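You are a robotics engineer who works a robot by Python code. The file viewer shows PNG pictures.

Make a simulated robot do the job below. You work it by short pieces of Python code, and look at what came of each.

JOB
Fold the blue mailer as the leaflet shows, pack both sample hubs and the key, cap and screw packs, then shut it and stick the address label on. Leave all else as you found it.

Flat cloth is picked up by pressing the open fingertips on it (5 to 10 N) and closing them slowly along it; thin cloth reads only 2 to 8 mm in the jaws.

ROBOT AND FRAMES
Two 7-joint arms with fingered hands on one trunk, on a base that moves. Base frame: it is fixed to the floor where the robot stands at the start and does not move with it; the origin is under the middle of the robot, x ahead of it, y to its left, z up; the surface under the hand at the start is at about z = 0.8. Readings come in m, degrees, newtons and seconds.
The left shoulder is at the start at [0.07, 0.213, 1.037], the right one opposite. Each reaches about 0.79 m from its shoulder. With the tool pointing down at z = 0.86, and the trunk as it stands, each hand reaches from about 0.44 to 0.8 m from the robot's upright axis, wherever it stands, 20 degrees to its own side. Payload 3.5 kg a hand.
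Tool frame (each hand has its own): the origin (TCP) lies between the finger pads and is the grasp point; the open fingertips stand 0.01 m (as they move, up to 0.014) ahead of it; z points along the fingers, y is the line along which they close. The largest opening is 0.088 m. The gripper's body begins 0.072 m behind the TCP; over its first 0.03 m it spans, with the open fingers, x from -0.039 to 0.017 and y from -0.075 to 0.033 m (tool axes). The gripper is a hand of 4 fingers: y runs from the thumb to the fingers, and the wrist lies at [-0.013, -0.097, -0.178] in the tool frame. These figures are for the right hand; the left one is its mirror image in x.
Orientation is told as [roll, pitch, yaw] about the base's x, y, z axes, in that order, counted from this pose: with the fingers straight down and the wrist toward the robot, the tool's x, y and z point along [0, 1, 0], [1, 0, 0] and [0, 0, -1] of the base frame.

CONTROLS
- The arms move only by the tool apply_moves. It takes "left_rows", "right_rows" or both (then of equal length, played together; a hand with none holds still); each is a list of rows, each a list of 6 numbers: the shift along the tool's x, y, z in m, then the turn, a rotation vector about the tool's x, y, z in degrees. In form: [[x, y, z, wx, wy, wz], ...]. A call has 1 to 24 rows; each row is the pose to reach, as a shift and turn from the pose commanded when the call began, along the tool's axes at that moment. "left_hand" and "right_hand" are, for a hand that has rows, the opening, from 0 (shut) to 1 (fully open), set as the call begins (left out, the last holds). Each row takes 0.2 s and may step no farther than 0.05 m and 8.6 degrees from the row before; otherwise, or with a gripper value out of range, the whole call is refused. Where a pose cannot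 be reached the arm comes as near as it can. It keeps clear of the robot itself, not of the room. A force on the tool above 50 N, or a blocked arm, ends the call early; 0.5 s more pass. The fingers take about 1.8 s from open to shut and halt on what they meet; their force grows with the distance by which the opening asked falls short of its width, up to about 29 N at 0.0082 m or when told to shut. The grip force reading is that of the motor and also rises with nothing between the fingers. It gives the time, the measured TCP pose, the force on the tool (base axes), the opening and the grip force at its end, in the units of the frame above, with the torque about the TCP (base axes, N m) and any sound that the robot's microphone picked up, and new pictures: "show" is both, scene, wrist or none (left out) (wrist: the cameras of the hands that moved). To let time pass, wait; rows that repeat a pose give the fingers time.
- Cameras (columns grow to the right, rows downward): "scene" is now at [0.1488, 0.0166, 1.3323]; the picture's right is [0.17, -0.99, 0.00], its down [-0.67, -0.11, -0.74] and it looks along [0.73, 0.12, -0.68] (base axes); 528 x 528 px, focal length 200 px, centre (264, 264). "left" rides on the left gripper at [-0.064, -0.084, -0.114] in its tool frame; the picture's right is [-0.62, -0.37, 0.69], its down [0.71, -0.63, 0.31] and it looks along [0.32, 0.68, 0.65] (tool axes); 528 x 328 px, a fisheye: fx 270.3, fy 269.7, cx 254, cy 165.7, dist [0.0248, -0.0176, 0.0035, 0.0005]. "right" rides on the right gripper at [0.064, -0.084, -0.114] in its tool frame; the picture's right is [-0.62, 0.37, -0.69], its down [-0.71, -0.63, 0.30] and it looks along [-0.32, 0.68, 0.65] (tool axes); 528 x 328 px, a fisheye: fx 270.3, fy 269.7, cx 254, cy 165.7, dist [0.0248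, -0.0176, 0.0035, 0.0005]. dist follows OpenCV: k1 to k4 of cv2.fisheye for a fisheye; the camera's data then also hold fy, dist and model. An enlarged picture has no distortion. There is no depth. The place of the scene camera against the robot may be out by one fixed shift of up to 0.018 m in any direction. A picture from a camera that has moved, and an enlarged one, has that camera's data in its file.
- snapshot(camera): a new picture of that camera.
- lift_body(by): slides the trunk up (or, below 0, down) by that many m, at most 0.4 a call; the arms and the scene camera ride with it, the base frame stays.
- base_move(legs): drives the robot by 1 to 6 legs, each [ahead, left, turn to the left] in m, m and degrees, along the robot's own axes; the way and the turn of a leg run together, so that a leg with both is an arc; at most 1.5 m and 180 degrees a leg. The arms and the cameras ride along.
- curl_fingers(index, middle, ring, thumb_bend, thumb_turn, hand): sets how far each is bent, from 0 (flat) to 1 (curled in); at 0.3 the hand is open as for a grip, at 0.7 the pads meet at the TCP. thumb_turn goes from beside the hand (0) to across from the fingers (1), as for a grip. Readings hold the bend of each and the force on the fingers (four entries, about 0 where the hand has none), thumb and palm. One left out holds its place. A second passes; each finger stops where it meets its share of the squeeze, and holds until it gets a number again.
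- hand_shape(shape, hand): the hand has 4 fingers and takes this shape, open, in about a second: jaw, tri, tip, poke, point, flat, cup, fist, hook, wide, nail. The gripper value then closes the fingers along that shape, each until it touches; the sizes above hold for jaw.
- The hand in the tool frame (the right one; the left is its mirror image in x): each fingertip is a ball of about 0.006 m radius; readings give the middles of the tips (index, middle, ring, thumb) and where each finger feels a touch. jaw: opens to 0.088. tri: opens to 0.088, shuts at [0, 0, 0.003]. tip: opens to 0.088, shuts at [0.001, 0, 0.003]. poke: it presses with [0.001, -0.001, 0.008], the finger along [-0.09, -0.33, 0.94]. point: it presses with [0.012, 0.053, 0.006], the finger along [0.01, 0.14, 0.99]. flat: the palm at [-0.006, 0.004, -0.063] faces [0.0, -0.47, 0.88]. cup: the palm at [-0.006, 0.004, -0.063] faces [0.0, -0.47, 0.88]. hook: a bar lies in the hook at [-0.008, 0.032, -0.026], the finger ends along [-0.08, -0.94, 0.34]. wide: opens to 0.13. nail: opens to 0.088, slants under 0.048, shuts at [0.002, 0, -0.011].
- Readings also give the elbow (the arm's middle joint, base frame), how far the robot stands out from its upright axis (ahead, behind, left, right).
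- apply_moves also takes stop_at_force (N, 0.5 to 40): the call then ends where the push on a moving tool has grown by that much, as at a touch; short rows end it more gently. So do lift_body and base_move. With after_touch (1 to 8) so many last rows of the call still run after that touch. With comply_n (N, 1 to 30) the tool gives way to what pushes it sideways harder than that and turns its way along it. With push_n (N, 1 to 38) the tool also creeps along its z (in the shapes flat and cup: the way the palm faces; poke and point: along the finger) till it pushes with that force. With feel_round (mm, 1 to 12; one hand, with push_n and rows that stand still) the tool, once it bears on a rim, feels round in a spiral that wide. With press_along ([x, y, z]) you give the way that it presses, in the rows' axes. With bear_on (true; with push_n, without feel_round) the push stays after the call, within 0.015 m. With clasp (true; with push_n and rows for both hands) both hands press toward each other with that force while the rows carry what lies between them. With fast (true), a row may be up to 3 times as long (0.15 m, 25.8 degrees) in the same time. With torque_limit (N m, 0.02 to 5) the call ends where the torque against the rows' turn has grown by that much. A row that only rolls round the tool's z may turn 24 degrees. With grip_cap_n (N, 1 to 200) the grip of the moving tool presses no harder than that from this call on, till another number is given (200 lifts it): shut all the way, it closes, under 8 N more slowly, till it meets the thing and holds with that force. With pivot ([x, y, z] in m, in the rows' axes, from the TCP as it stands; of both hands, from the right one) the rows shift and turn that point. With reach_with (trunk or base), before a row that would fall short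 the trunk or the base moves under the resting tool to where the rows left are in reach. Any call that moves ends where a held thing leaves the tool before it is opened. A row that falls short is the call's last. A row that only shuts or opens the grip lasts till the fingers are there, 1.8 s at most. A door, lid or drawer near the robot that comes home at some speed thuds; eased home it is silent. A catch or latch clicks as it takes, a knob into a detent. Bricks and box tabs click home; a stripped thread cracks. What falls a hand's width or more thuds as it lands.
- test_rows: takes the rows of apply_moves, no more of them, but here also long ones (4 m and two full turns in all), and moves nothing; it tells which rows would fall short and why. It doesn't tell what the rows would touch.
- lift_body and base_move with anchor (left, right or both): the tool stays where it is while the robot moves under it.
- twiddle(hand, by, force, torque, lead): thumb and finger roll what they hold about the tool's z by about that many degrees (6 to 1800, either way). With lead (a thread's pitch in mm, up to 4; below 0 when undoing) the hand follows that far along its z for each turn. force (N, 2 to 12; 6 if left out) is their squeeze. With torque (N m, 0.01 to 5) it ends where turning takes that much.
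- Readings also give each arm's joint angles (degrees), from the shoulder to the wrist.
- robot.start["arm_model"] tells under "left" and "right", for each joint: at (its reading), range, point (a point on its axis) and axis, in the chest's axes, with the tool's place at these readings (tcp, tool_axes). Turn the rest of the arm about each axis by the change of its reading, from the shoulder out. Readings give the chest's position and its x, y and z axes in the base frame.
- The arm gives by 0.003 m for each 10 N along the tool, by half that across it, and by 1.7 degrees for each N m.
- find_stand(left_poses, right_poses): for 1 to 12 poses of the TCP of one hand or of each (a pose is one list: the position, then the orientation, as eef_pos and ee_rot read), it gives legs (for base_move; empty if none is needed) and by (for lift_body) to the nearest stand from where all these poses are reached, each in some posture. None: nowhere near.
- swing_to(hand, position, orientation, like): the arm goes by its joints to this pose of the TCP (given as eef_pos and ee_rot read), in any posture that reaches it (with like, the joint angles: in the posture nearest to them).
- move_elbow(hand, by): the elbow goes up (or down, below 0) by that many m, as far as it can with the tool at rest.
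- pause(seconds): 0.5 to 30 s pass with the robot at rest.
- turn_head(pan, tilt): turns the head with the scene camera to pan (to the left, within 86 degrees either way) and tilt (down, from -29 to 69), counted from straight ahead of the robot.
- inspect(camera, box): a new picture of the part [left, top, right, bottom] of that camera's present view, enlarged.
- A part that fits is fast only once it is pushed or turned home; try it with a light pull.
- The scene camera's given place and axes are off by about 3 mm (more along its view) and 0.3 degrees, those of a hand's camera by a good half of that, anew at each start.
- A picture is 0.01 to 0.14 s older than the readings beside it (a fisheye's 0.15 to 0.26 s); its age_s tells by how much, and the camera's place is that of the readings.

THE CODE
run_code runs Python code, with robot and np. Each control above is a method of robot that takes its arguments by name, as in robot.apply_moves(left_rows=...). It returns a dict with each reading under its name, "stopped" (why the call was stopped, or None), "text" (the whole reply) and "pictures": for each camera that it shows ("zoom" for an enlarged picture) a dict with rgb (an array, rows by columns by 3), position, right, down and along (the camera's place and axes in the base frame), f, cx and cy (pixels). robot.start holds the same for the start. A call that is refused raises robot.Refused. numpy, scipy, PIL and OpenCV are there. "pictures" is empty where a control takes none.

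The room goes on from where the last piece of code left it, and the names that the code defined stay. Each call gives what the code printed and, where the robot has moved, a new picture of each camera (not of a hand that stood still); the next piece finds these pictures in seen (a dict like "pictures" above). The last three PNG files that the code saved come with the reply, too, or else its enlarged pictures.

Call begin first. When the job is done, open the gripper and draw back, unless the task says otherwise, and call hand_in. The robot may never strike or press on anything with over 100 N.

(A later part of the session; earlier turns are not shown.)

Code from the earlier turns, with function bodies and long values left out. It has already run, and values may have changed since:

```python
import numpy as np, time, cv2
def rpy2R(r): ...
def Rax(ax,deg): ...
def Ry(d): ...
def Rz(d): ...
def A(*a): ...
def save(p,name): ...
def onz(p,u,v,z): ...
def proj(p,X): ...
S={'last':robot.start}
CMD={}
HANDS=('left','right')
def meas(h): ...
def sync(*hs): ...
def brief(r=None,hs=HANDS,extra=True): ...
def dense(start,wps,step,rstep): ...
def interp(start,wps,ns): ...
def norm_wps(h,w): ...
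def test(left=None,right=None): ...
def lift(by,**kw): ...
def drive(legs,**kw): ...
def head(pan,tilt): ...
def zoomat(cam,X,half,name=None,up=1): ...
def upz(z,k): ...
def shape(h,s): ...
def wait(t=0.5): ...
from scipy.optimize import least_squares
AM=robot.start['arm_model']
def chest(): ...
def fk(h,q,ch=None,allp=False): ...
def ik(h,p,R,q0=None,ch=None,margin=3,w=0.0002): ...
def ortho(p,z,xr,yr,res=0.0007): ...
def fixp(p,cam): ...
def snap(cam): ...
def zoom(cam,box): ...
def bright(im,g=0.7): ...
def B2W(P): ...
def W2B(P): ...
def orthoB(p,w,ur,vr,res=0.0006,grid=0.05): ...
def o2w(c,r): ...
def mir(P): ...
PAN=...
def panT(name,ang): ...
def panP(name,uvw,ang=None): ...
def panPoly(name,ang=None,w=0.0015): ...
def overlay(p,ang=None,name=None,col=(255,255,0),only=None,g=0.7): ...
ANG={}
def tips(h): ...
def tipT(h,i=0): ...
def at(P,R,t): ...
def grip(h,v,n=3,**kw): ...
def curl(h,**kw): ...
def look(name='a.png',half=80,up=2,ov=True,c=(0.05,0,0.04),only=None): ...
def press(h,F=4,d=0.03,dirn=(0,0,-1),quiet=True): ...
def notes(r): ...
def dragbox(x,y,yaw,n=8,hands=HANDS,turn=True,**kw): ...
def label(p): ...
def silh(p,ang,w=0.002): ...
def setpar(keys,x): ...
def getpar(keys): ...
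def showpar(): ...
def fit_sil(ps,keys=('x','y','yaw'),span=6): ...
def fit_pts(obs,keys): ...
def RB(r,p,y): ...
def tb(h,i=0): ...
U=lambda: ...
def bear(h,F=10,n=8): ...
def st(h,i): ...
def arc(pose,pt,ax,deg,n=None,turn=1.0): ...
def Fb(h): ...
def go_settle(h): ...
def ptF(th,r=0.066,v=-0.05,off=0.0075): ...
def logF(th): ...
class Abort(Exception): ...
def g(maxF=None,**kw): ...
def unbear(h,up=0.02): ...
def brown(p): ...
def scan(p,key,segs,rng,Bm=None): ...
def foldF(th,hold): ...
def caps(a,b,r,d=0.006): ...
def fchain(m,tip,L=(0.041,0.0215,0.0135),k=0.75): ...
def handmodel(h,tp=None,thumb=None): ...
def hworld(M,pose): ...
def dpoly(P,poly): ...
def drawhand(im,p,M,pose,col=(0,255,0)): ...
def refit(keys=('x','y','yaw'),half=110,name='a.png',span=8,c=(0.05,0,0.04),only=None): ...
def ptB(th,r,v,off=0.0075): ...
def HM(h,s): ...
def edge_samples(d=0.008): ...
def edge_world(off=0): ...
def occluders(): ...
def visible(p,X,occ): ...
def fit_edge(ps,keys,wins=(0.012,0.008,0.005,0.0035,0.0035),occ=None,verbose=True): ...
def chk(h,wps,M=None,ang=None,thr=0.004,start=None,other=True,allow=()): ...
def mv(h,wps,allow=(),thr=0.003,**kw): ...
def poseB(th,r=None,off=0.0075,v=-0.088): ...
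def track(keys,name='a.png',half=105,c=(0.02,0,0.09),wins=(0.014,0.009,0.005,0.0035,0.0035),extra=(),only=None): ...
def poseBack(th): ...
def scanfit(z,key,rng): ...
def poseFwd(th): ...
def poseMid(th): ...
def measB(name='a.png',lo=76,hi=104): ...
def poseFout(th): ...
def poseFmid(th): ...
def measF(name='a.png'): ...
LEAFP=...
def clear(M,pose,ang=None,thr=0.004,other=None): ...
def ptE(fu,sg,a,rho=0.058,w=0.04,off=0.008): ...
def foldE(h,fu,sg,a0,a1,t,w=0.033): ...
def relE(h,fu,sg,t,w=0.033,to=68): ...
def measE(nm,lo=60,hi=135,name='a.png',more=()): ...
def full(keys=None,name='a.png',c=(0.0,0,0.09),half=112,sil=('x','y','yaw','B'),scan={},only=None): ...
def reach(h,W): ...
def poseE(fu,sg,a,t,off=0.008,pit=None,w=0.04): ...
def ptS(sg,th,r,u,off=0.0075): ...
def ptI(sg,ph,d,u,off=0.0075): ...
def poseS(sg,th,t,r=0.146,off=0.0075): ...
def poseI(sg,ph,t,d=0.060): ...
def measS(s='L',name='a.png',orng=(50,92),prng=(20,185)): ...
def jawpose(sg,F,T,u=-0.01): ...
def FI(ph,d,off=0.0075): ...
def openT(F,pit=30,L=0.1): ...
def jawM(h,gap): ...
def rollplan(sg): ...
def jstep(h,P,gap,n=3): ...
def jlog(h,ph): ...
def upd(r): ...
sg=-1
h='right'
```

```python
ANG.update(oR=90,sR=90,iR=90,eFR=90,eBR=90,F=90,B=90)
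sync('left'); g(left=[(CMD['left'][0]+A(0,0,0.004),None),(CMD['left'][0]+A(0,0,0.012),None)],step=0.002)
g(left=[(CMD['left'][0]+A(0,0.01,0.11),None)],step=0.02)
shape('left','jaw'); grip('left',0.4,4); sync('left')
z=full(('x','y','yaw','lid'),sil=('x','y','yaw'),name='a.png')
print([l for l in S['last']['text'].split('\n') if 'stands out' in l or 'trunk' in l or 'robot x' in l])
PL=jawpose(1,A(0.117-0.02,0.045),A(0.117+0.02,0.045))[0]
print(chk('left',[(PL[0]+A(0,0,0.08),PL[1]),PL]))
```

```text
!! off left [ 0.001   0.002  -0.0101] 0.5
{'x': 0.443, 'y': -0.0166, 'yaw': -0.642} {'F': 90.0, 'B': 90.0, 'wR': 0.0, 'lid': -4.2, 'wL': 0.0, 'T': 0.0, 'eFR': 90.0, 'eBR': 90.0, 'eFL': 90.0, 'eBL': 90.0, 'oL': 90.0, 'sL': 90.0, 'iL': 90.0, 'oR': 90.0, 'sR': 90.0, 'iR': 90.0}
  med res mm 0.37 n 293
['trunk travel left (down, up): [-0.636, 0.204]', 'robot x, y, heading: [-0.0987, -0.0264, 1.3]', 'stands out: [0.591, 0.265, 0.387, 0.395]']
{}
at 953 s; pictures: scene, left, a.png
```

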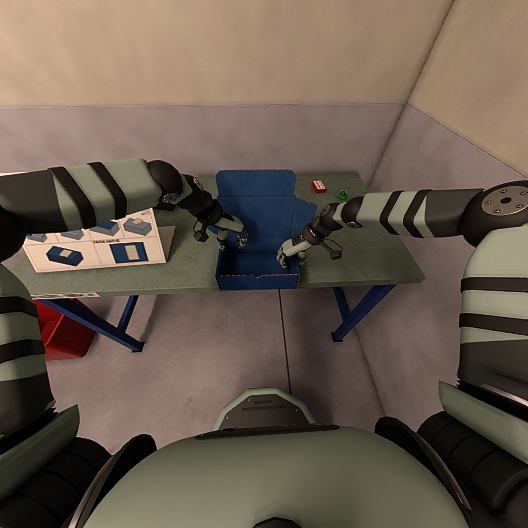

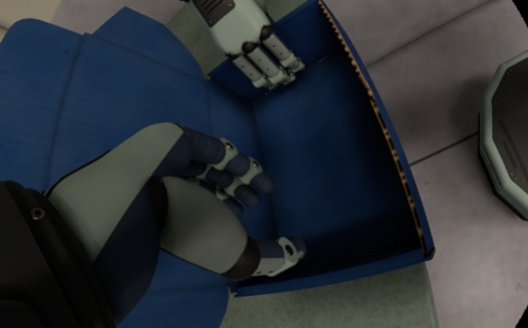

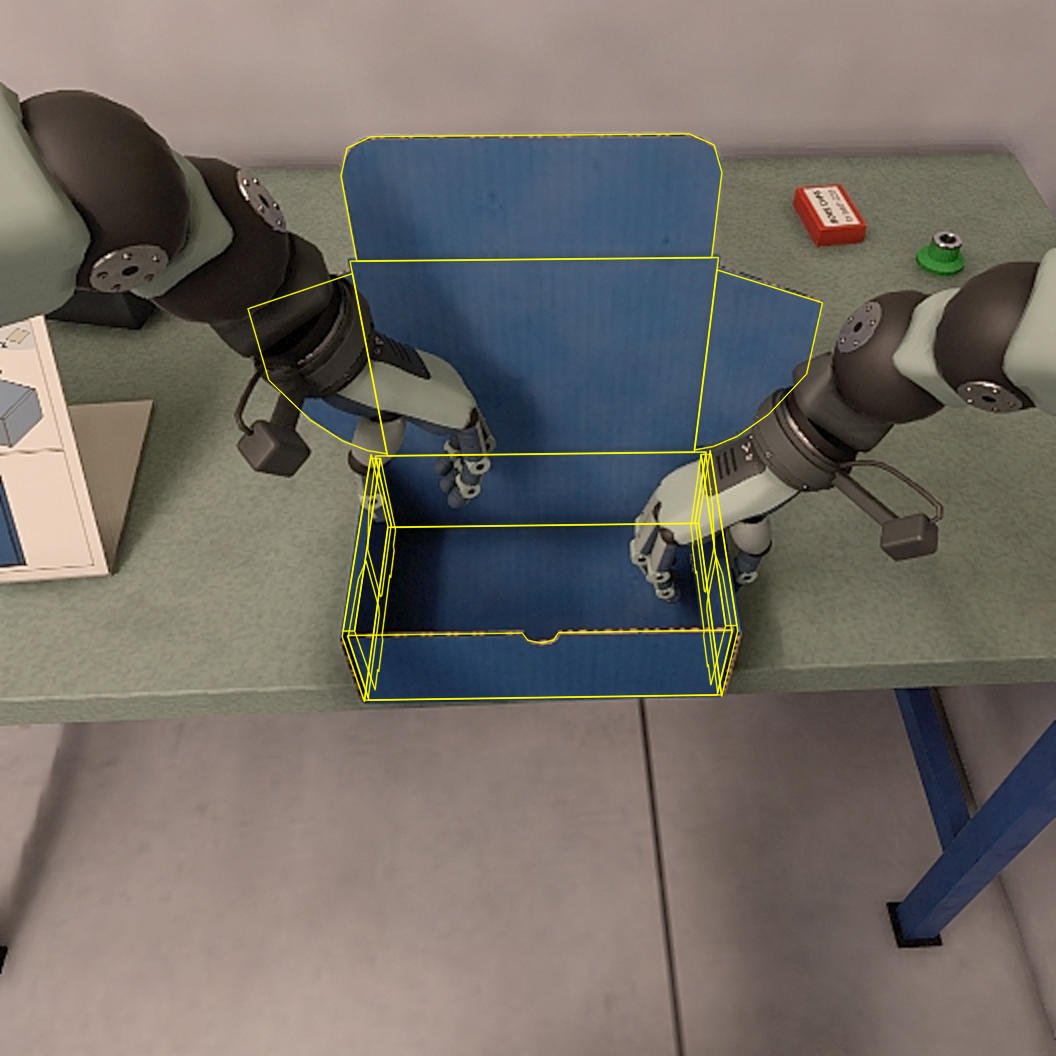

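```python
PL=jawpose(1,A(0.117-0.02,0.045),A(0.117+0.02,0.045))[0]
PR=jawpose(-1,A(0.117-0.02,0.045),A(0.117+0.02,0.045))[0]
mv('left',[(PL[0]+A(0,0,0.08),PL[1]),PL]); g(right=[PR],step=0.005)
r=upd(robot.apply_moves(left_rows=[[0]*6]*6,right_rows=[[0]*6]*6,left_hand=0.0,right_hand=0.0,grip_cap_n=8)); brief(r)
r=dragbox(0.483,-0.02,0.8,n=8,hold=2)
r=upd(robot.apply_moves(left_rows=[[0]*6]*4,right_rows=[[0]*6]*4,left_hand=0.45,right_hand=0.45)); notes(r)
g(left=[(CMD['left'][0]+A(0,0,0.08),None)],right=[(CMD['right'][0]+A(0,0,0.08),None)],step=0.02)
z=full(('x','y','yaw','lid'),sil=('x','y','yaw'),name='a.png')
for hh in HANDS:
    p,R,pts=fk(hh,S['last'][hh+'_joint angles'],allp=True); print(hh,np.round(pts,3),S['last'][hh+'_elbow']); print(AM[hh]['range'])
print(S['last']['text'])
```

```text
L p [0.4339, 0.1009, 0.8481] rot [-0.2, -0.1, -90.4] F [-1.1, -2.2, 0.4] gap 0.0038 ff [6.4, 2.5, 1.6, 0.0, 8.6, 0.0] q [114, 29, 46, 81, 22, -44, -108]
R p [0.4319, -0.13, 0.8469] rot [0.2, -0.5, 89.4] F [-0.8, 3.1, -0.4] gap 0.0044 ff [5.4, 2.0, 1.8, 0.0, 7.1, 0.0] q [120, 27, 34, 87, 6, -40, -95]
L p [0.4697, 0.0953, 0.8476] rot [0.0, -0.2, -89.3] F [-0.8, -0.7, -0.7] gap 0.0038 ff [6.5, 2.4, 1.4, 0.0, 8.7, 0.1] q [110, 24, 46, 69, 21, -50, -108]
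R p [0.4746, -0.1338, 0.8484] rot [0.0, -0.5, 90.7] F [0.5, 1.8, 0.7] gap 0.0054 ff [5.5, 1.7, 2.4, 0.0, 7.6, 0.2] q [114, 22, 35, 71, 4, -50, -96]
{'x': 0.4834, 'y': -0.0183, 'yaw': 0.5817} {'F': 90.0, 'B': 90.0, 'wR': 0.0, 'lid': -4.1, 'wL': 0.0, 'T': 0.0, 'eFR': 90.0, 'eBR': 90.0, 'eFL': 90.0, 'eBL': 90.0, 'oL': 90.0, 'sL': 90.0, 'iL': 90.0, 'oR': 90.0, 'sR': 90.0, 'iR': 90.0}
  med res mm 0.43 n 333
left [[-0.032  0.116  1.073]
 [-0.034  0.183  1.073]
 [ 0.036  0.22   1.113]
 [ 0.218  0.287  1.192]
 [ 0.421  0.207  1.147]
 [ 0.481  0.196  1.107]
 [ 0.481  0.163  1.063]] [0.2157, 0.2892, 1.1919]
[[-66.0, 170.0], [-23.0, 147.0], [-147.0, 147.0], [2.0, 144.0], [-84.0, 84.0], [-115.0, 115.0], [-172.0, 172.0]]
right [[-0.025 -0.175  1.073]
 [-0.023 -0.242  1.073]
 [ 0.046 -0.275  1.118]
 [ 0.225 -0.335  1.207]
 [ 0.425 -0.259  1.141]
 [ 0.485 -0.236  1.108]
 [ 0.485 -0.202  1.065]] [0.2252, -0.3338, 1.2102]
[[-66.0, 170.0], [-23.0, 147.0], [-147.0, 147.0], [2.0, 144.0], [-84.0, 84.0], [-115.0, 115.0], [-172.0, 172.0]]
clock: 964.2
left_eef_pos: [0.4727, 0.0994, 0.9272]
left_ee_rot: [0.1, 0.0, -89.1]
left_contact_force: [0.3, 0.4, 0.6]
left_torque: [-0.01, 0.01, -0.02]
left_finger_gap: 0.0377
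left_grasp_force: 0.1
left_shape: jaw
left_bend: [0.52, 0.52, 0.52, 0.52, 1.0]
left_finger forces: [0.1, 0.0, 0.1, 0.1, 0.0, 0.0]
left_fingertips: [[-0.0053, 0.0251, 0.0029], [0.0102, 0.0271, 0.003], [0.0243, 0.0263, 0.0002], [0.001, -0.0259, 0.003]]
left_joint angles: [119.2, 23.2, 45.4, 68.4, 23.2, -57.1, -104.1]
left_elbow: [0.2157, 0.2892, 1.1919]
right_eef_pos: [0.4738, -0.1378, 0.9295]
right_ee_rot: [0.0, -0.5, 90.6]
right_contact_force: [-0.3, 0.5, -0.8]
right_torque: [-0.01, 0.0, -0.02]
right_finger_gap: 0.0386
right_grasp_force: 0.0
right_shape: jaw
right_bend: [0.52, 0.52, 0.52, 0.52, 1.0]
right_finger forces: [0.1, 0.1, 0.1, 0.0, 0.0, 0.0]
right_fingertips: [[0.0045, 0.0264, 0.0033], [-0.008, 0.0243, 0.0031], [-0.0228, 0.0263, 0.0012], [-0.0005, -0.0275, 0.0025]]
right_joint angles: [123.4, 22.7, 35.0, 72.3, 6.2, -56.6, -91.7]
right_elbow: [0.2252, -0.3338, 1.2102]
left joints allow a turn about the tool's z of: [50.0, -160.0]
right joints allow a turn about the tool's z of: [160.0, -60.0]
trunk travel left (down, up): [-0.636, 0.204]
robot x, y, heading: [-0.0987, -0.0264, 1.3]
stands out: [0.634, 0.265, 0.388, 0.387]
chest position: [-0.0958, -0.0308, 1.0733]
chest axes: [[0.9997, 0.025, -0.0037], [-0.025, 0.9997, 0.0], [0.0037, 0.0001, 1.0]]
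head pan, tilt: [-3.1, 52.1]
at 964 s; pictures: scene, right, left, a.png
```

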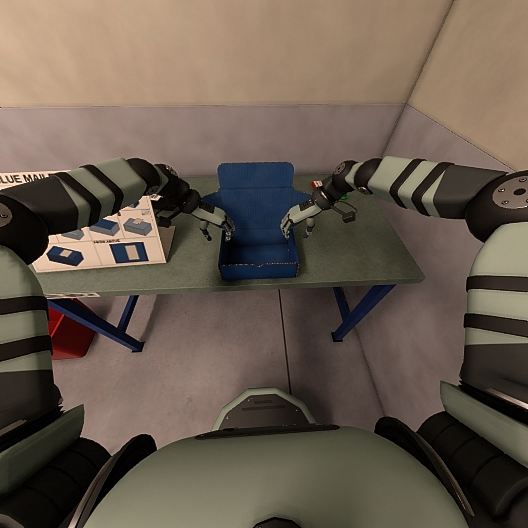

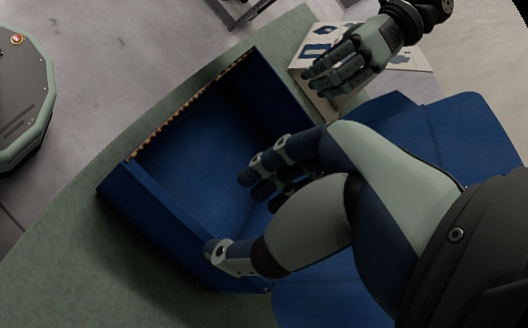

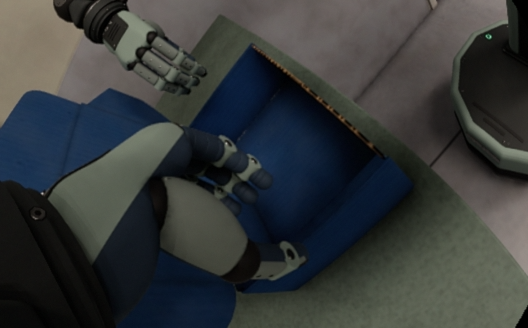

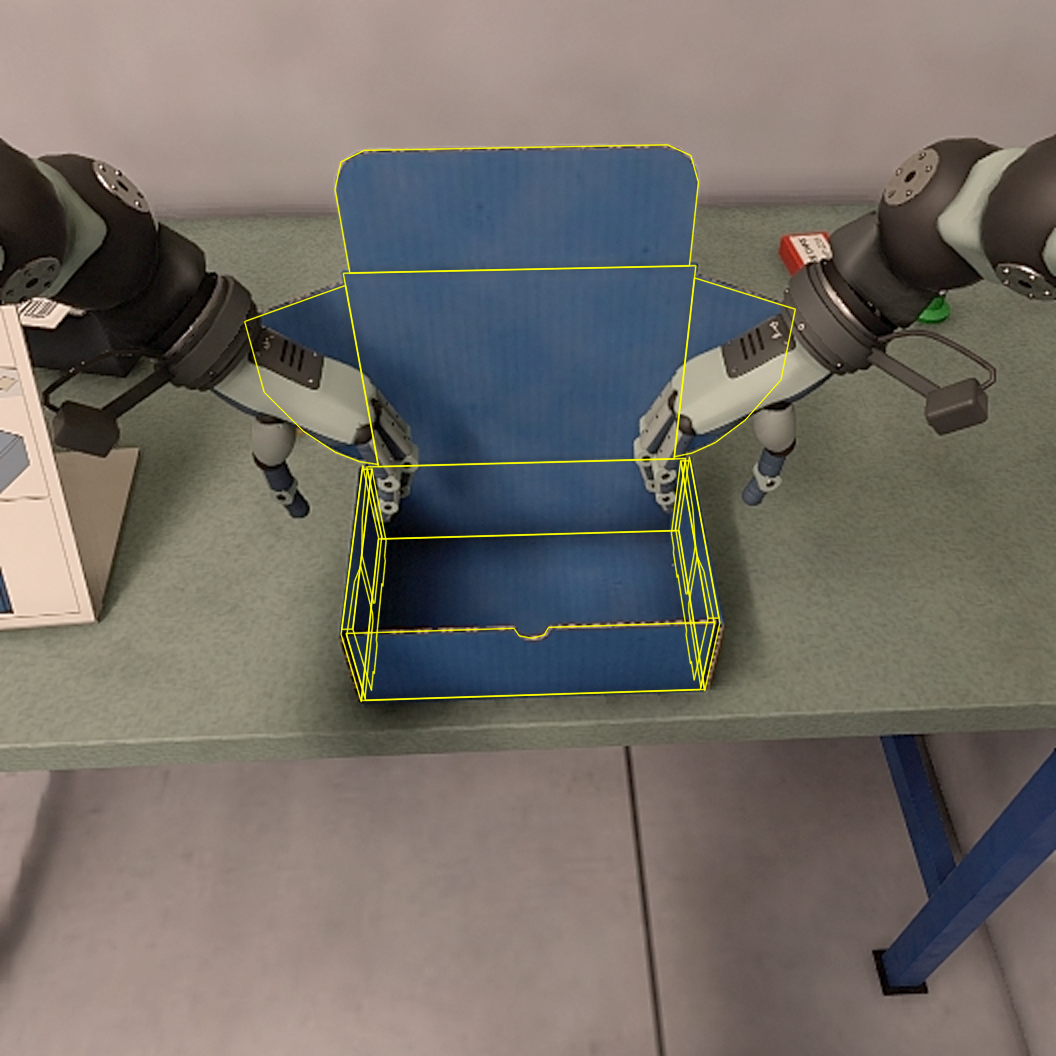

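```python
def ROB():
    x,y,a=S['last']['robot x, y, heading']; return A(x,y,0),Rz(a+1e-9)
def RP(P,rpy):
    o,Q=ROB(); return (o+Q@np.array(P,float),Q@rpy2R(rpy))
WL=[(CMD['left'][0]+A(-0.06,0,0.03),None),RP([0.36,0.20,0.97],[0,10,-55])]
WR=[(CMD['right'][0]+A(-0.06,0,0.03),None),RP([0.36,-0.20,0.97],[0,10,55])]
print(chk('left',WL,thr=0.01),chk('right',WR,thr=0.01)); print(reach('left',WL),reach('right',WR))
```

```text
{} {}
True True
at 964 s; pictures: scene
```

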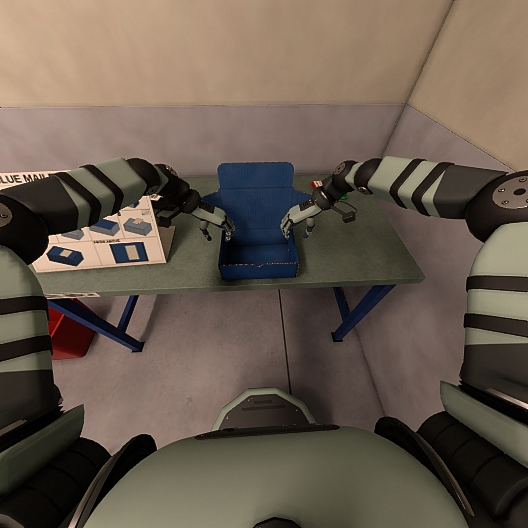

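```python
g(left=WL,right=WR,quiet=False)
lift(0.18); brief(); print(S['last']['chest position'],S['last']['left_elbow'],S['last']['right_elbow'])
head(20,42)
p=snap('scene'); save(bright(upz(p,2)['rgb']),'s.png'); SV1=p
z=zoomat('scene',A(0.8,0.42,0.8),70,up=2); save(bright(z['rgb']),'a.png'); ZV1=z
```

```text
L p [0.2573, 0.1824, 0.9705] rot [-0.2, 9.5, -53.4] F [-0.1, 0.5, -0.2] gap 0.0377 ff [0.1, 0.1, 0.0, 0.0, 0.1, 0.1] q [155, 62, 50, 133, 56, -26, -68]
R p [0.2649, -0.2171, 0.9702] rot [0.2, 9.5, 56.4] F [0.3, -1.0, -0.7] gap 0.0386 ff [0.0, 0.1, 0.0, 0.0, 0.0, 0.0] q [167, 53, 32, 134, 42, -26, -64]
L p [0.2583, 0.1811, 1.15] rot [-0.1, 9.7, -53.6] F [-0.4, 0.7, -0.6] gap 0.0377 ff [0.0, 0.0, 0.1, 0.0, 0.1, 0.0] q [155, 61, 50, 133, 56, -26, -68]
R p [0.2656, -0.2167, 1.1479] rot [0.2, 9.7, 56.4] F [0.6, -0.1, -0.1] gap 0.0386 ff [0.0, 0.0, 0.1, 0.0, 0.0, 0.0] q [166, 53, 33, 134, 42, -26, -64]
[-0.0975, -0.0314, 1.2517] [0.0433, 0.4329, 1.3893] [0.0477, -0.467, 1.427]
at 970 s; pictures: scene, right, left, s.png, a.png
```

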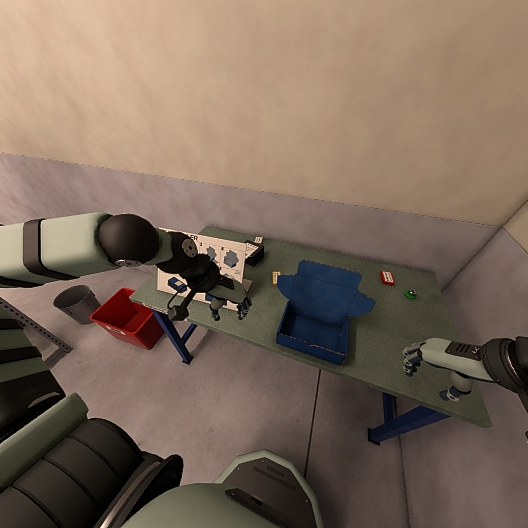

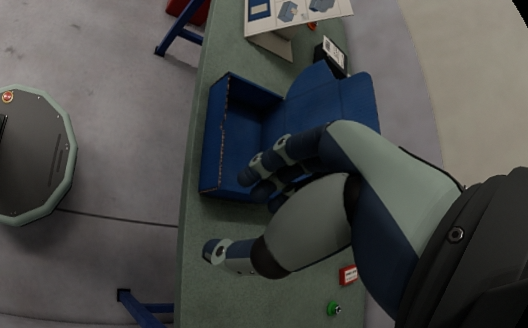

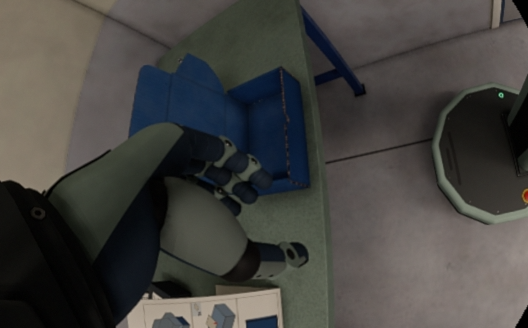

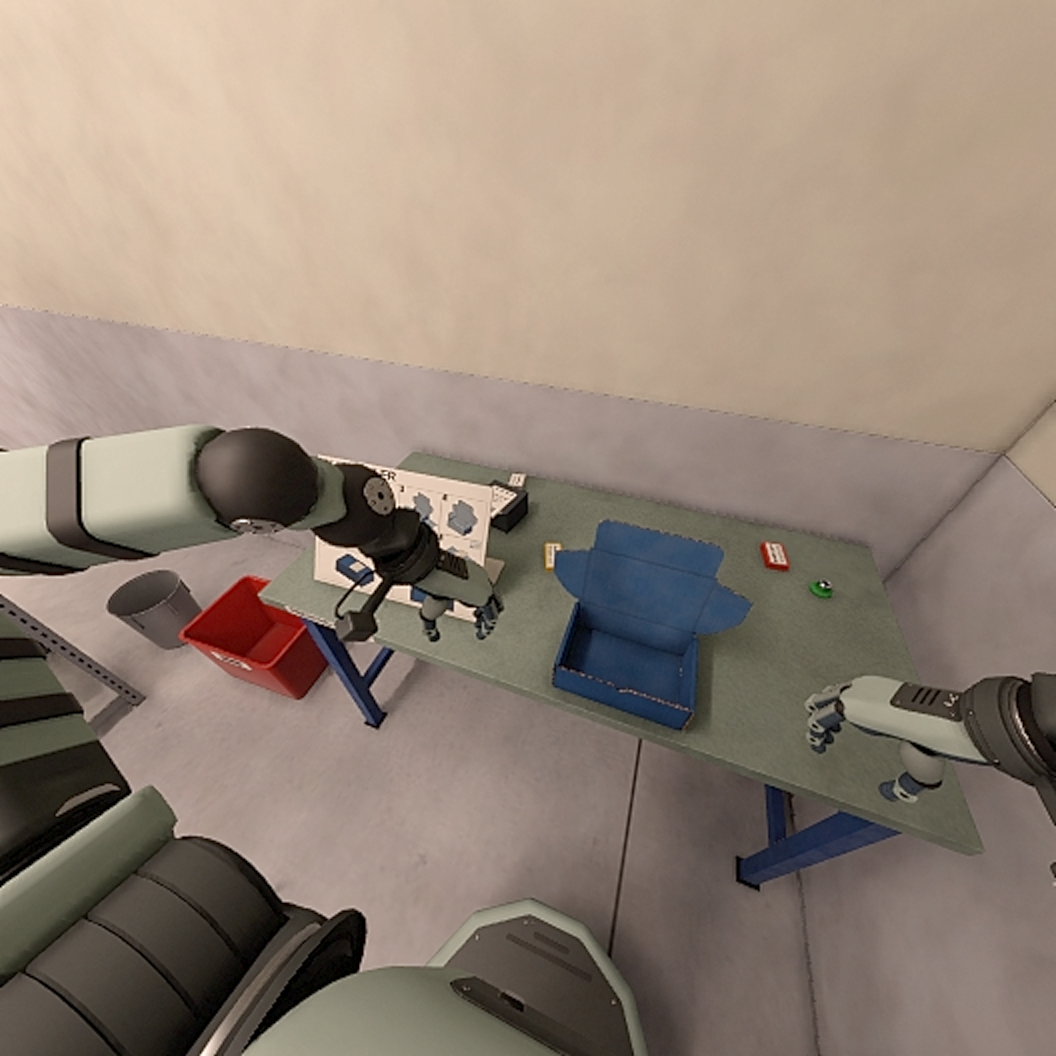

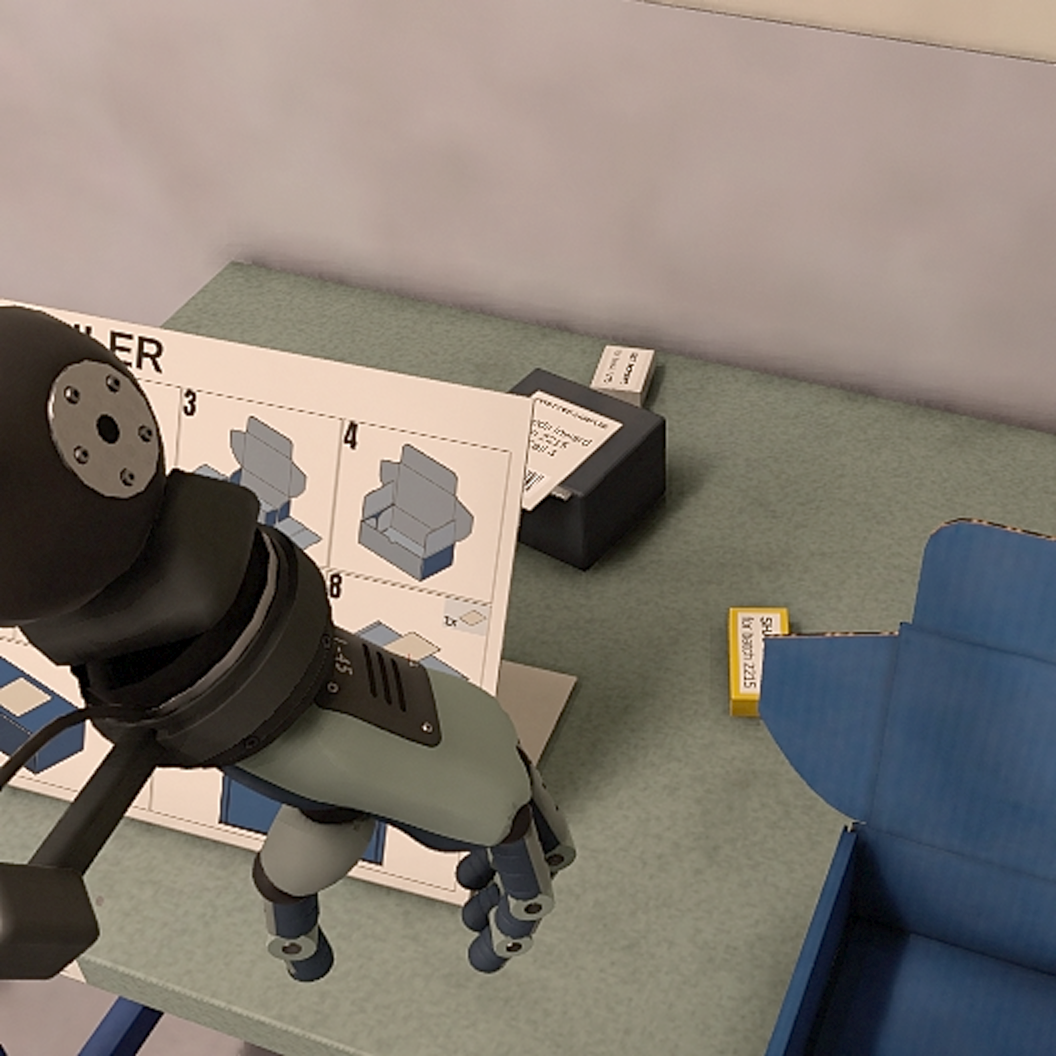

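```python
src='''
def boxd(P,c,half,yaw):
    Q=(P-np.array(c))@Rz(yaw+1e-9); d=np.abs(Q)-np.array(half); return np.linalg.norm(np.maximum(d,0),axis=1)+np.minimum(d.max(1),0)
OBS={'disp':((0.845,0.40,0.83),(0.07,0.062,0.032),-12)}
def armS(h,q,ch=None):
    p,R,pts=fk(h,q,ch,allp=True)
    return {'upper':np.array(caps(pts[1],pts[3],0.062,0.025)),'fore':np.array(caps(pts[3],pts[4],0.055,0.02)+caps(pts[4],pts[5],0.047,0.02))},(p,R)
def envd(X,ang=None):
    ang=ANG if ang is None else ang; P=X[:,:3]; r=X[:,3]; Pb=W2B(P); o={}
    ds=[]
    for k in ('F','B','lid','T','wL','wR','oL','oR','iL','iR'):
        R,t=panT(k,ang); ds.append((dpoly((Pb-t)@R,PAN[k][3])-r).min())
    o['box']=min(ds)
    o['leaf']=(np.linalg.norm(P[:,None]-LEAFP[None],axis=2).min(1)-r).min()-0.004
    o['wallR']=(P[:,1]-r).min()+0.62; o['wallB']=(1.07-0.024*P[:,1]-P[:,0]-r).min()
    o['table']=(np.hypot(np.maximum(0,P[:,2]-0.8),np.maximum(0,0.383-0.024*P[:,1]-P[:,0]))-r).min()
    for k,(c,hf,yw) in OBS.items(): o[k]=(boxd(P,c,hf,yw)-r).min()
    return o
def armclear(h,q=None,ch=None,M=None,thr=0.03,pose=None,hthr=None):
    if q is None: q=S['last'][h+'_joint angles']; pose=meas(h)
    Ar,ps=armS(h,q,ch); Hw=hworld(M or handmodel(h),pose or ps); out={}
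    Ar['wrist']=Hw.pop('wrist'); Ar['cam']=Hw.pop('cam'); Ar['hand']=np.vstack(list(Hw.values()))
    for k,X in Ar.items():
        for o,d in envd(X).items():
            if d<(thr if (k!='hand' or hthr is None) else hthr): out[k+'-'+o]=int(round(d*1000))
    return out
def chestat(x,y,a,z):
    Q=Rz(a+1e-9); return (A(x,y,0)+Q@A(0.002,-0.005,z),Q)
def predict(h,wps,ch=None,q0=None,start=None,thr=0.03,hthr=0.004,M=None,verbose=True):
    s0=start or CMD[h]; W=norm_wps(h,wps); P=interp(s0,W,dense(s0,W,0.03,10)); q=np.array(S['last'][h+'_joint angles'] if q0 is None else q0,float); res={}; M=M or handmodel(h); worst=0
    for i,ps in enumerate(P):
        q,e,ea=ik(h,ps[0],ps[1],q,ch); worst=max(worst,e+ea/300)
        for k,d in armclear(h,q,ch,M,thr,ps,hthr).items():
            if k not in res or d<res[k][0]: res[k]=(d,round((i+1)/len(P),2))
    if verbose: print('pred',h,res,'ikerr %.4f'%worst,'q',np.round(q).astype(int))
    return res,q,worst
def creep(h,wps,seg=0.06,rseg=16,amin=12,maxF=5,step=0.02,**kw):
    W=norm_wps(h,wps); P=interp(CMD[h],W,dense(CMD[h],W,seg,rseg)); M=handmodel(h)
    for ps in P:
        q,e,ea=ik(h,ps[0],ps[1]); c=armclear(h,q,None,M,amin/1000,ps,-1)
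        if c: print('ahead',c); raise Abort('arm')
        g(**{h:[ps]},step=step,maxF=maxF,**kw)
    print(h,'at',S['last'][h+'_eef_pos'],S['last'][h+'_ee_rot'],'q',np.round(S['last'][h+'_joint angles']).astype(int),armclear(h))
'''
open('lib10.py','w').write(src); exec(src)
print(LEAFP.shape,LEAFP.min(0),LEAFP.max(0))
print(armclear('left',thr=0.15),armclear('right',thr=0.15))
head(-18,42)
ZR1=zoomat('scene',A(0.89,-0.365,0.81),30,'a.png',up=2)
```

```text
(936, 3) [0.4465 0.305  0.8   ] [0.632 0.726 1.07 ]
{} {'upper-wallR': 89, 'fore-wallR': 96}
at 972 s; pictures: scene, a.png
```

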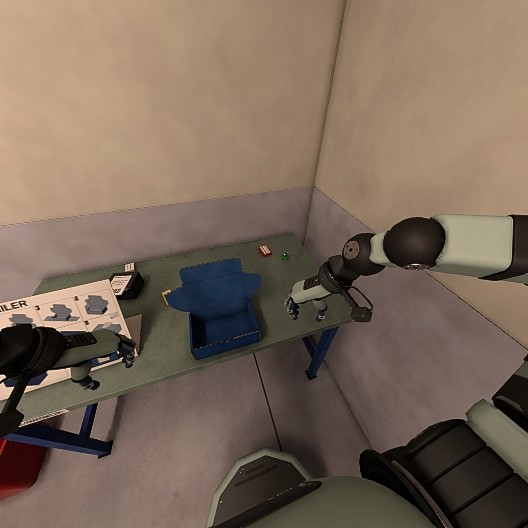

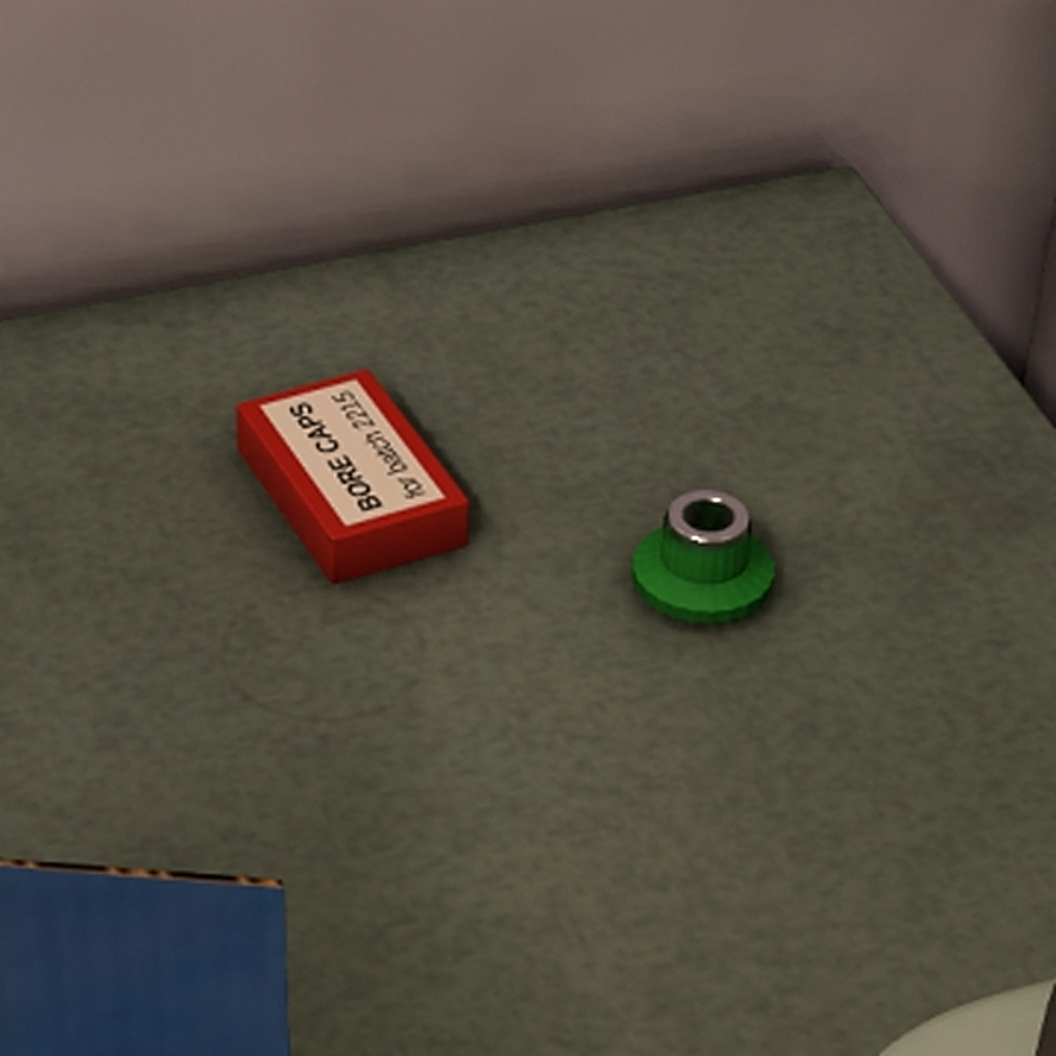

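```python
src='''
def packP(x,sx,sy,top):
    cx,cy,yaw,L,Wd,H=x; return A(cx,cy,0.8)+Rz(yaw+1e-9)@A(sx*L/2,sy*Wd/2,H*top)
def fitpack(obs,x0,fix=None):
    x0=np.array(x0,float)
    def f(x): return np.r_[np.concatenate([proj(p,packP(x,*k))[0]-np.array(uv) for p,k,uv in obs]),((x-x0)[3:]*5000 if fix else [])]
    s=least_squares(f,x0,x_scale=[.001,.001,1,.001,.001,.001]); print('pack',s.x.round(4),'res',s.fun.round(1)); return s.x
def drawpack(im,p,x,col=(255,255,0)):
    for t in (0,1):
        P=np.array([packP(x,a,b,t) for a,b in ((1,1),(1,-1),(-1,-1),(-1,1))]); cv2.polylines(im,[(proj(p,P)*16).astype(np.int32)],True,col,1,cv2.LINE_AA,4)
    return im
def circ(c,r,z,n=60):
    t=np.linspace(0,2*np.pi,n,endpoint=False); return np.c_[c[0]+r*np.cos(t),c[1]+r*np.sin(t),np.full(n,z)]
def drawhub(im,p,x,col=(255,255,0)):
    for r,z in ((x[2],0.8),(x[2],0.8+x[3]),(x[4],0.8+x[5])): cv2.polylines(im,[(proj(p,circ(x,r,z))*16).astype(np.int32)],True,col,1,cv2.LINE_AA,4)
    return im
'''
open('lib11.py','w').write(src); exec(src)
p=ZR1
RED=fitpack([(p,(1,1,1),(237,405)),(p,(1,-1,1),(369,370)),(p,(-1,-1,1),(468,501)),(p,(-1,1,1),(333,539)),(p,(-1,1,0),(333,584)),(p,(-1,-1,0),(468,545)),(p,(1,1,0),(238,449))],[0.92,-0.315,0,0.075,0.05,0.025])
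c=onz(p,703,570,0.806); print(c, np.linalg.norm(onz(p,632,572,0.806)-onz(p,776,568,0.806)))
for H in (0.025,0.03,0.035): print(H,onz(p,708,515,0.8+H),np.linalg.norm(onz(p,667,516,0.8+H)-onz(p,750,514,0.8+H)))
GRN=[c[0],c[1],0.0235,0.005,0.0135,0.03]
im=np.ascontiguousarray(bright(p['rgb'])); drawpack(im,p,RED); drawhub(im,p,GRN); save(im,'a.png')
```

```text
pack [ 0.9359 -0.3204  7.8225  0.0792  0.0493  0.019 ] res [ 0.4  0.2 -0.4 -0.5  0.8 -0.4 -0.2  0.7 -0.2  0.1 -0.7 -0.1  0.4  0. ]
[ 0.8589 -0.4181  0.806 ] 0.047569774156322034
0.025 [ 0.8638 -0.4203  0.825 ] 0.027193143564644896
0.03 [ 0.8581 -0.4177  0.83  ] 0.027005190049163803
0.035 [ 0.8524 -0.4152  0.835 ] 0.02681723653368271
at 972 s; pictures: a.png
```

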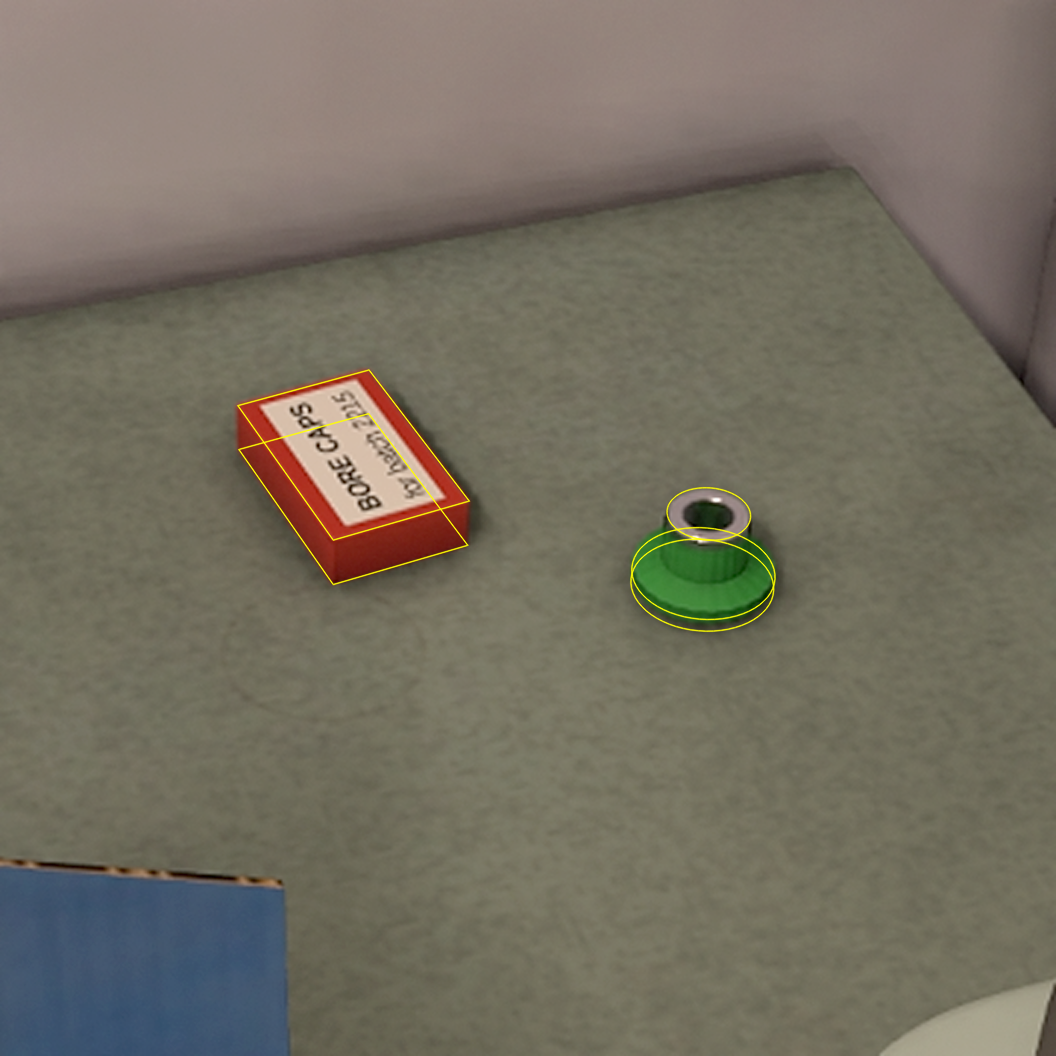

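```python
p=ZV1
YEL=fitpack([(p,(1,1,1),(731,607)),(p,(1,-1,1),(788,608)),(p,(-1,1,1),(731,700)),(p,(-1,1,0),(731,716))],[0.72,0.205,15,0.075,0.035,0.02])
WHT=fitpack([(p,(1,1,1),(604,346)),(p,(1,-1,1),(655,349)),(p,(-1,-1,1),(638,392)),(p,(1,-1,0),(657,366))],[0.99,0.41,5,0.07,0.04,0.02])
for uv in ((536,368),(666,415),(584,503)): print(onz(p,*uv,0.86))
print(onz(p,586,570,0.8),onz(p,666,495,0.8), 'table corner',onz(p,233,262,0.8), 'foot',onz(p,577,675,0.803))
def bestq(h,pose,ch,seeds=None):
    best=None
    for q0 in seeds or ([100,20,30,40,0,-40,-20],[70,20,-20,40,0,-30,20],[90,30,60,50,30,-40,-90]):
        q,e,ea=ik(h,pose[0],pose[1],q0,ch)
        if best is None or e+ea/300<best[0]-1e-4: best=(e+ea/300,q)
    return best
def Rtilt(yaw,tilt): return Rz(yaw+1e-9)@Ry(-tilt+1e-9)
for name,R in (('len',rpy2R([0,0,8])),('len-5',rpy2R([0,-5,8])),('wid20',Rtilt(8,20)@rpy2R([0,0,90])),('wid35',Rtilt(8,35)@rpy2R([0,0,90]))):
    for a in (0,20):
        for x in (0.10,0.14,0.18,0.22):
            b=bestq('right',(A(RED[0],RED[1],0.812),R),chestat(x,-0.03,a,1.03)); 
            if b[0]<0.002: print(name,a,x,np.round(b[1]),armclear('right',b[1],chestat(x,-0.03,a,1.03),hthr=-1)); break
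        else: print(name,a,'none',round(b[0],3))
```

```text
pack [ 0.7237  0.2089 19.5621  0.0871  0.0397  0.0156] res [-0.  -0.1 -0.   0.1  0.4  0.  -0.3 -0. ]
pack [0.9951 0.4231 8.6467 0.0612 0.0449 0.0159] res [ 0.2 -1.9  0.4  1.6  0.8  0.3 -1.5  0. ]
[0.913  0.4607 0.86  ]
[0.893  0.3431 0.86  ]
[0.7762 0.3599 0.86  ]
[0.7714 0.3586 0.8   ] [0.8719 0.3349 0.8   ] table corner [1.0416 0.8377 0.8   ] foot [0.6705 0.3213 0.803 ]
len 0 0.22 [109.  17.  16.  47.   6. -27. -30.] {}
len 20 0.14 [106.  38.  11.  35.   4. -35. -32.] {}
len-5 0 0.18 [ 97.  13.  18.  24.   2. -34. -28.] {}
len-5 20 0.14 [111.  41.  10.  45.   3. -24. -34.] {}
wid20 0 none 0.045
wid20 20 0.22 [  92.   50.   33.   20.  -27.  -78. -104.] {}
wid35 0 none 0.009
wid35 20 0.18 [  87.   50.   43.   18.  -25.  -70. -117.] {}
at 972 s; pictures: none, as the robot has not moved
```

```python
OBS['disp']=((0.842,0.408,0.83),(0.062,0.062,0.031),-10)
lift(-0.19); print(S['last']['chest position'],armclear('left',thr=0.1),armclear('right',thr=0.1))
W=[(A(0.40,-0.33,0.97),rpy2R([0,0,15])),(A(0.60,-0.345,0.93),rpy2R([0,-10,0]))]
predict('right',W); print(reach('right',W))
creep('right',W,seg=0.1,rseg=25)
ch=chestat(0.16,-0.03,20,S['last']['chest position'][2])
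print('left at stand',armclear('left',S['last']['left_joint angles'],ch,thr=0.12))
q,e,ea=ik('right',*CMD['right'],ch=ch); print(q.round(),e,ea,armclear('right',q,ch,thr=0.1))
```

```text
[-0.0989, -0.0313, 1.0644] {} {'upper-wallR': 89, 'fore-wallR': 96}
pred right {} ikerr 0.0000 q [123  34  34  69  27  -7 -43]
True
right at [0.5997, -0.3453, 0.9285] [0.1, -9.9, 0.0] q [121  38  43  69  33  -4 -49] {}
left at stand {'hand-leaf': 83}
[167.  60.  16. 141.  81.  22.  -2.] 0.0716140503992341 18.964967916183408 {'fore-box': 47, 'wrist-box': 42, 'cam-box': -15, 'hand-box': 60, 'hand-table': 89}
at 982 s; pictures: scene, right, left
```

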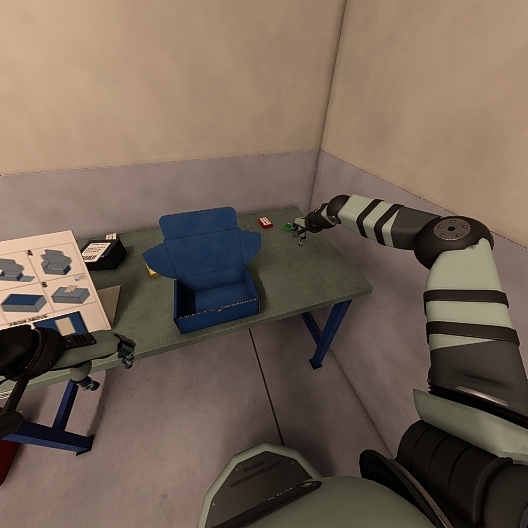

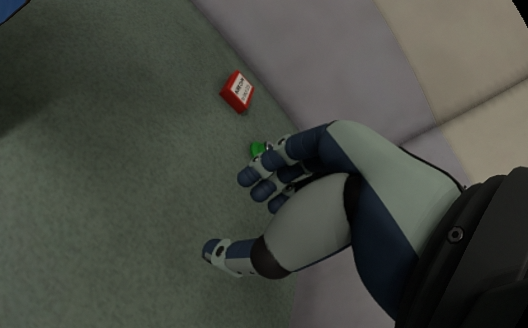

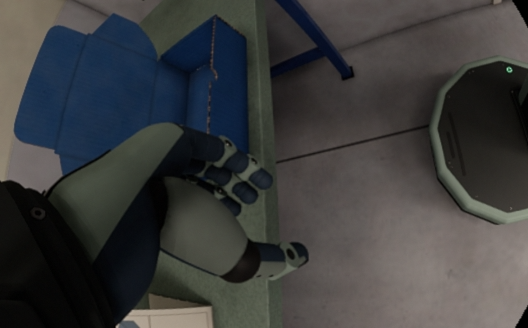

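```python
def goto(x=None,y=None,a=None,anchor=None,turnfirst=False):
    X,Y,Aa=S['last']['robot x, y, heading']; x=X if x is None else x; y=Y if y is None else y; a=Aa if a is None else a
    d=Rz(-(a if turnfirst else Aa)+1e-9)@A(x-X,y-Y,0); legs=[]
    if np.linalg.norm(d)>0.003: legs.append([float(d[0]),float(d[1]),0.0])
    if abs(a-Aa)>0.5: legs.insert(0 if turnfirst else len(legs),[0.0,0.0,float(a-Aa)])
    if legs: return drive(legs,**({'anchor':anchor} if anchor else {}))
def standchk(x,y,a,anchor=None,n=6,thr=0.04):
    X,Y,Aa=S['last']['robot x, y, heading']; z=S['last']['chest position'][2]; res={}; Q={h:S['last'][h+'_joint angles'] for h in HANDS}
    path=[(X+(x-X)*f,Y+(y-Y)*f,Aa) for f in np.linspace(0,1,n+1)[1:]]+[(x,y,Aa+(a-Aa)*f) for f in np.linspace(0,1,n+1)[1:]]
    for c in path:
        ch=chestat(*c,z)
        for h in HANDS:
            if anchor in (h,'both'):
                Q[h],e,ea=ik(h,*CMD[h],Q[h],ch)
                if e>0.003: res[h+'-ik']=round(e,3)
            for k,d in armclear(h,Q[h],ch,thr=thr).items(): res[h[0]+':'+k]=min(d,res.get(h[0]+':'+k,999))
    print('standchk',res); return res
if not standchk(0.09,-0.03,1.3,thr=0.03): goto(0.09,-0.03)
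if not standchk(0.16,-0.03,20,'right',thr=0.03): goto(0.16,-0.03,20,'right')
brief(); print(armclear('left',thr=0.1),armclear('right',thr=0.1))
head(-35,48)
ZR2=zoomat('scene',A(0.89,-0.365,0.81),40,up=2); im=np.ascontiguousarray(bright(ZR2['rgb'])); drawpack(im,ZR2,RED); GRN=[0.864,-0.4203,0.0238,0.005,0.0135,0.025]; drawhub(im,ZR2,GRN); save(im,'a.png')
```

```text
standchk {}
base [0.0896, -0.0333, 1.7] None
standchk {'l:hand-box': 0}
L p [0.448, 0.1804, 0.9605] rot [-0.2, 9.6, -53.4] F [-0.2, -0.2, 0.1] gap 0.0377 ff [0.1, 0.1, 0.0, 0.0, 0.0, 0.1] q [154, 62, 50, 133, 56, -26, -68]
R p [0.7901, -0.3456, 0.9267] rot [-0.1, -9.9, 0.1] F [-0.2, -0.5, -0.9] gap 0.0386 ff [0.0, 0.0, 0.1, 0.1, 0.1, 0.0] q [121, 38, 43, 69, 33, -4, -49]
{'hand-box': 66} {}
at 985 s; pictures: scene, right, left, a.png
```

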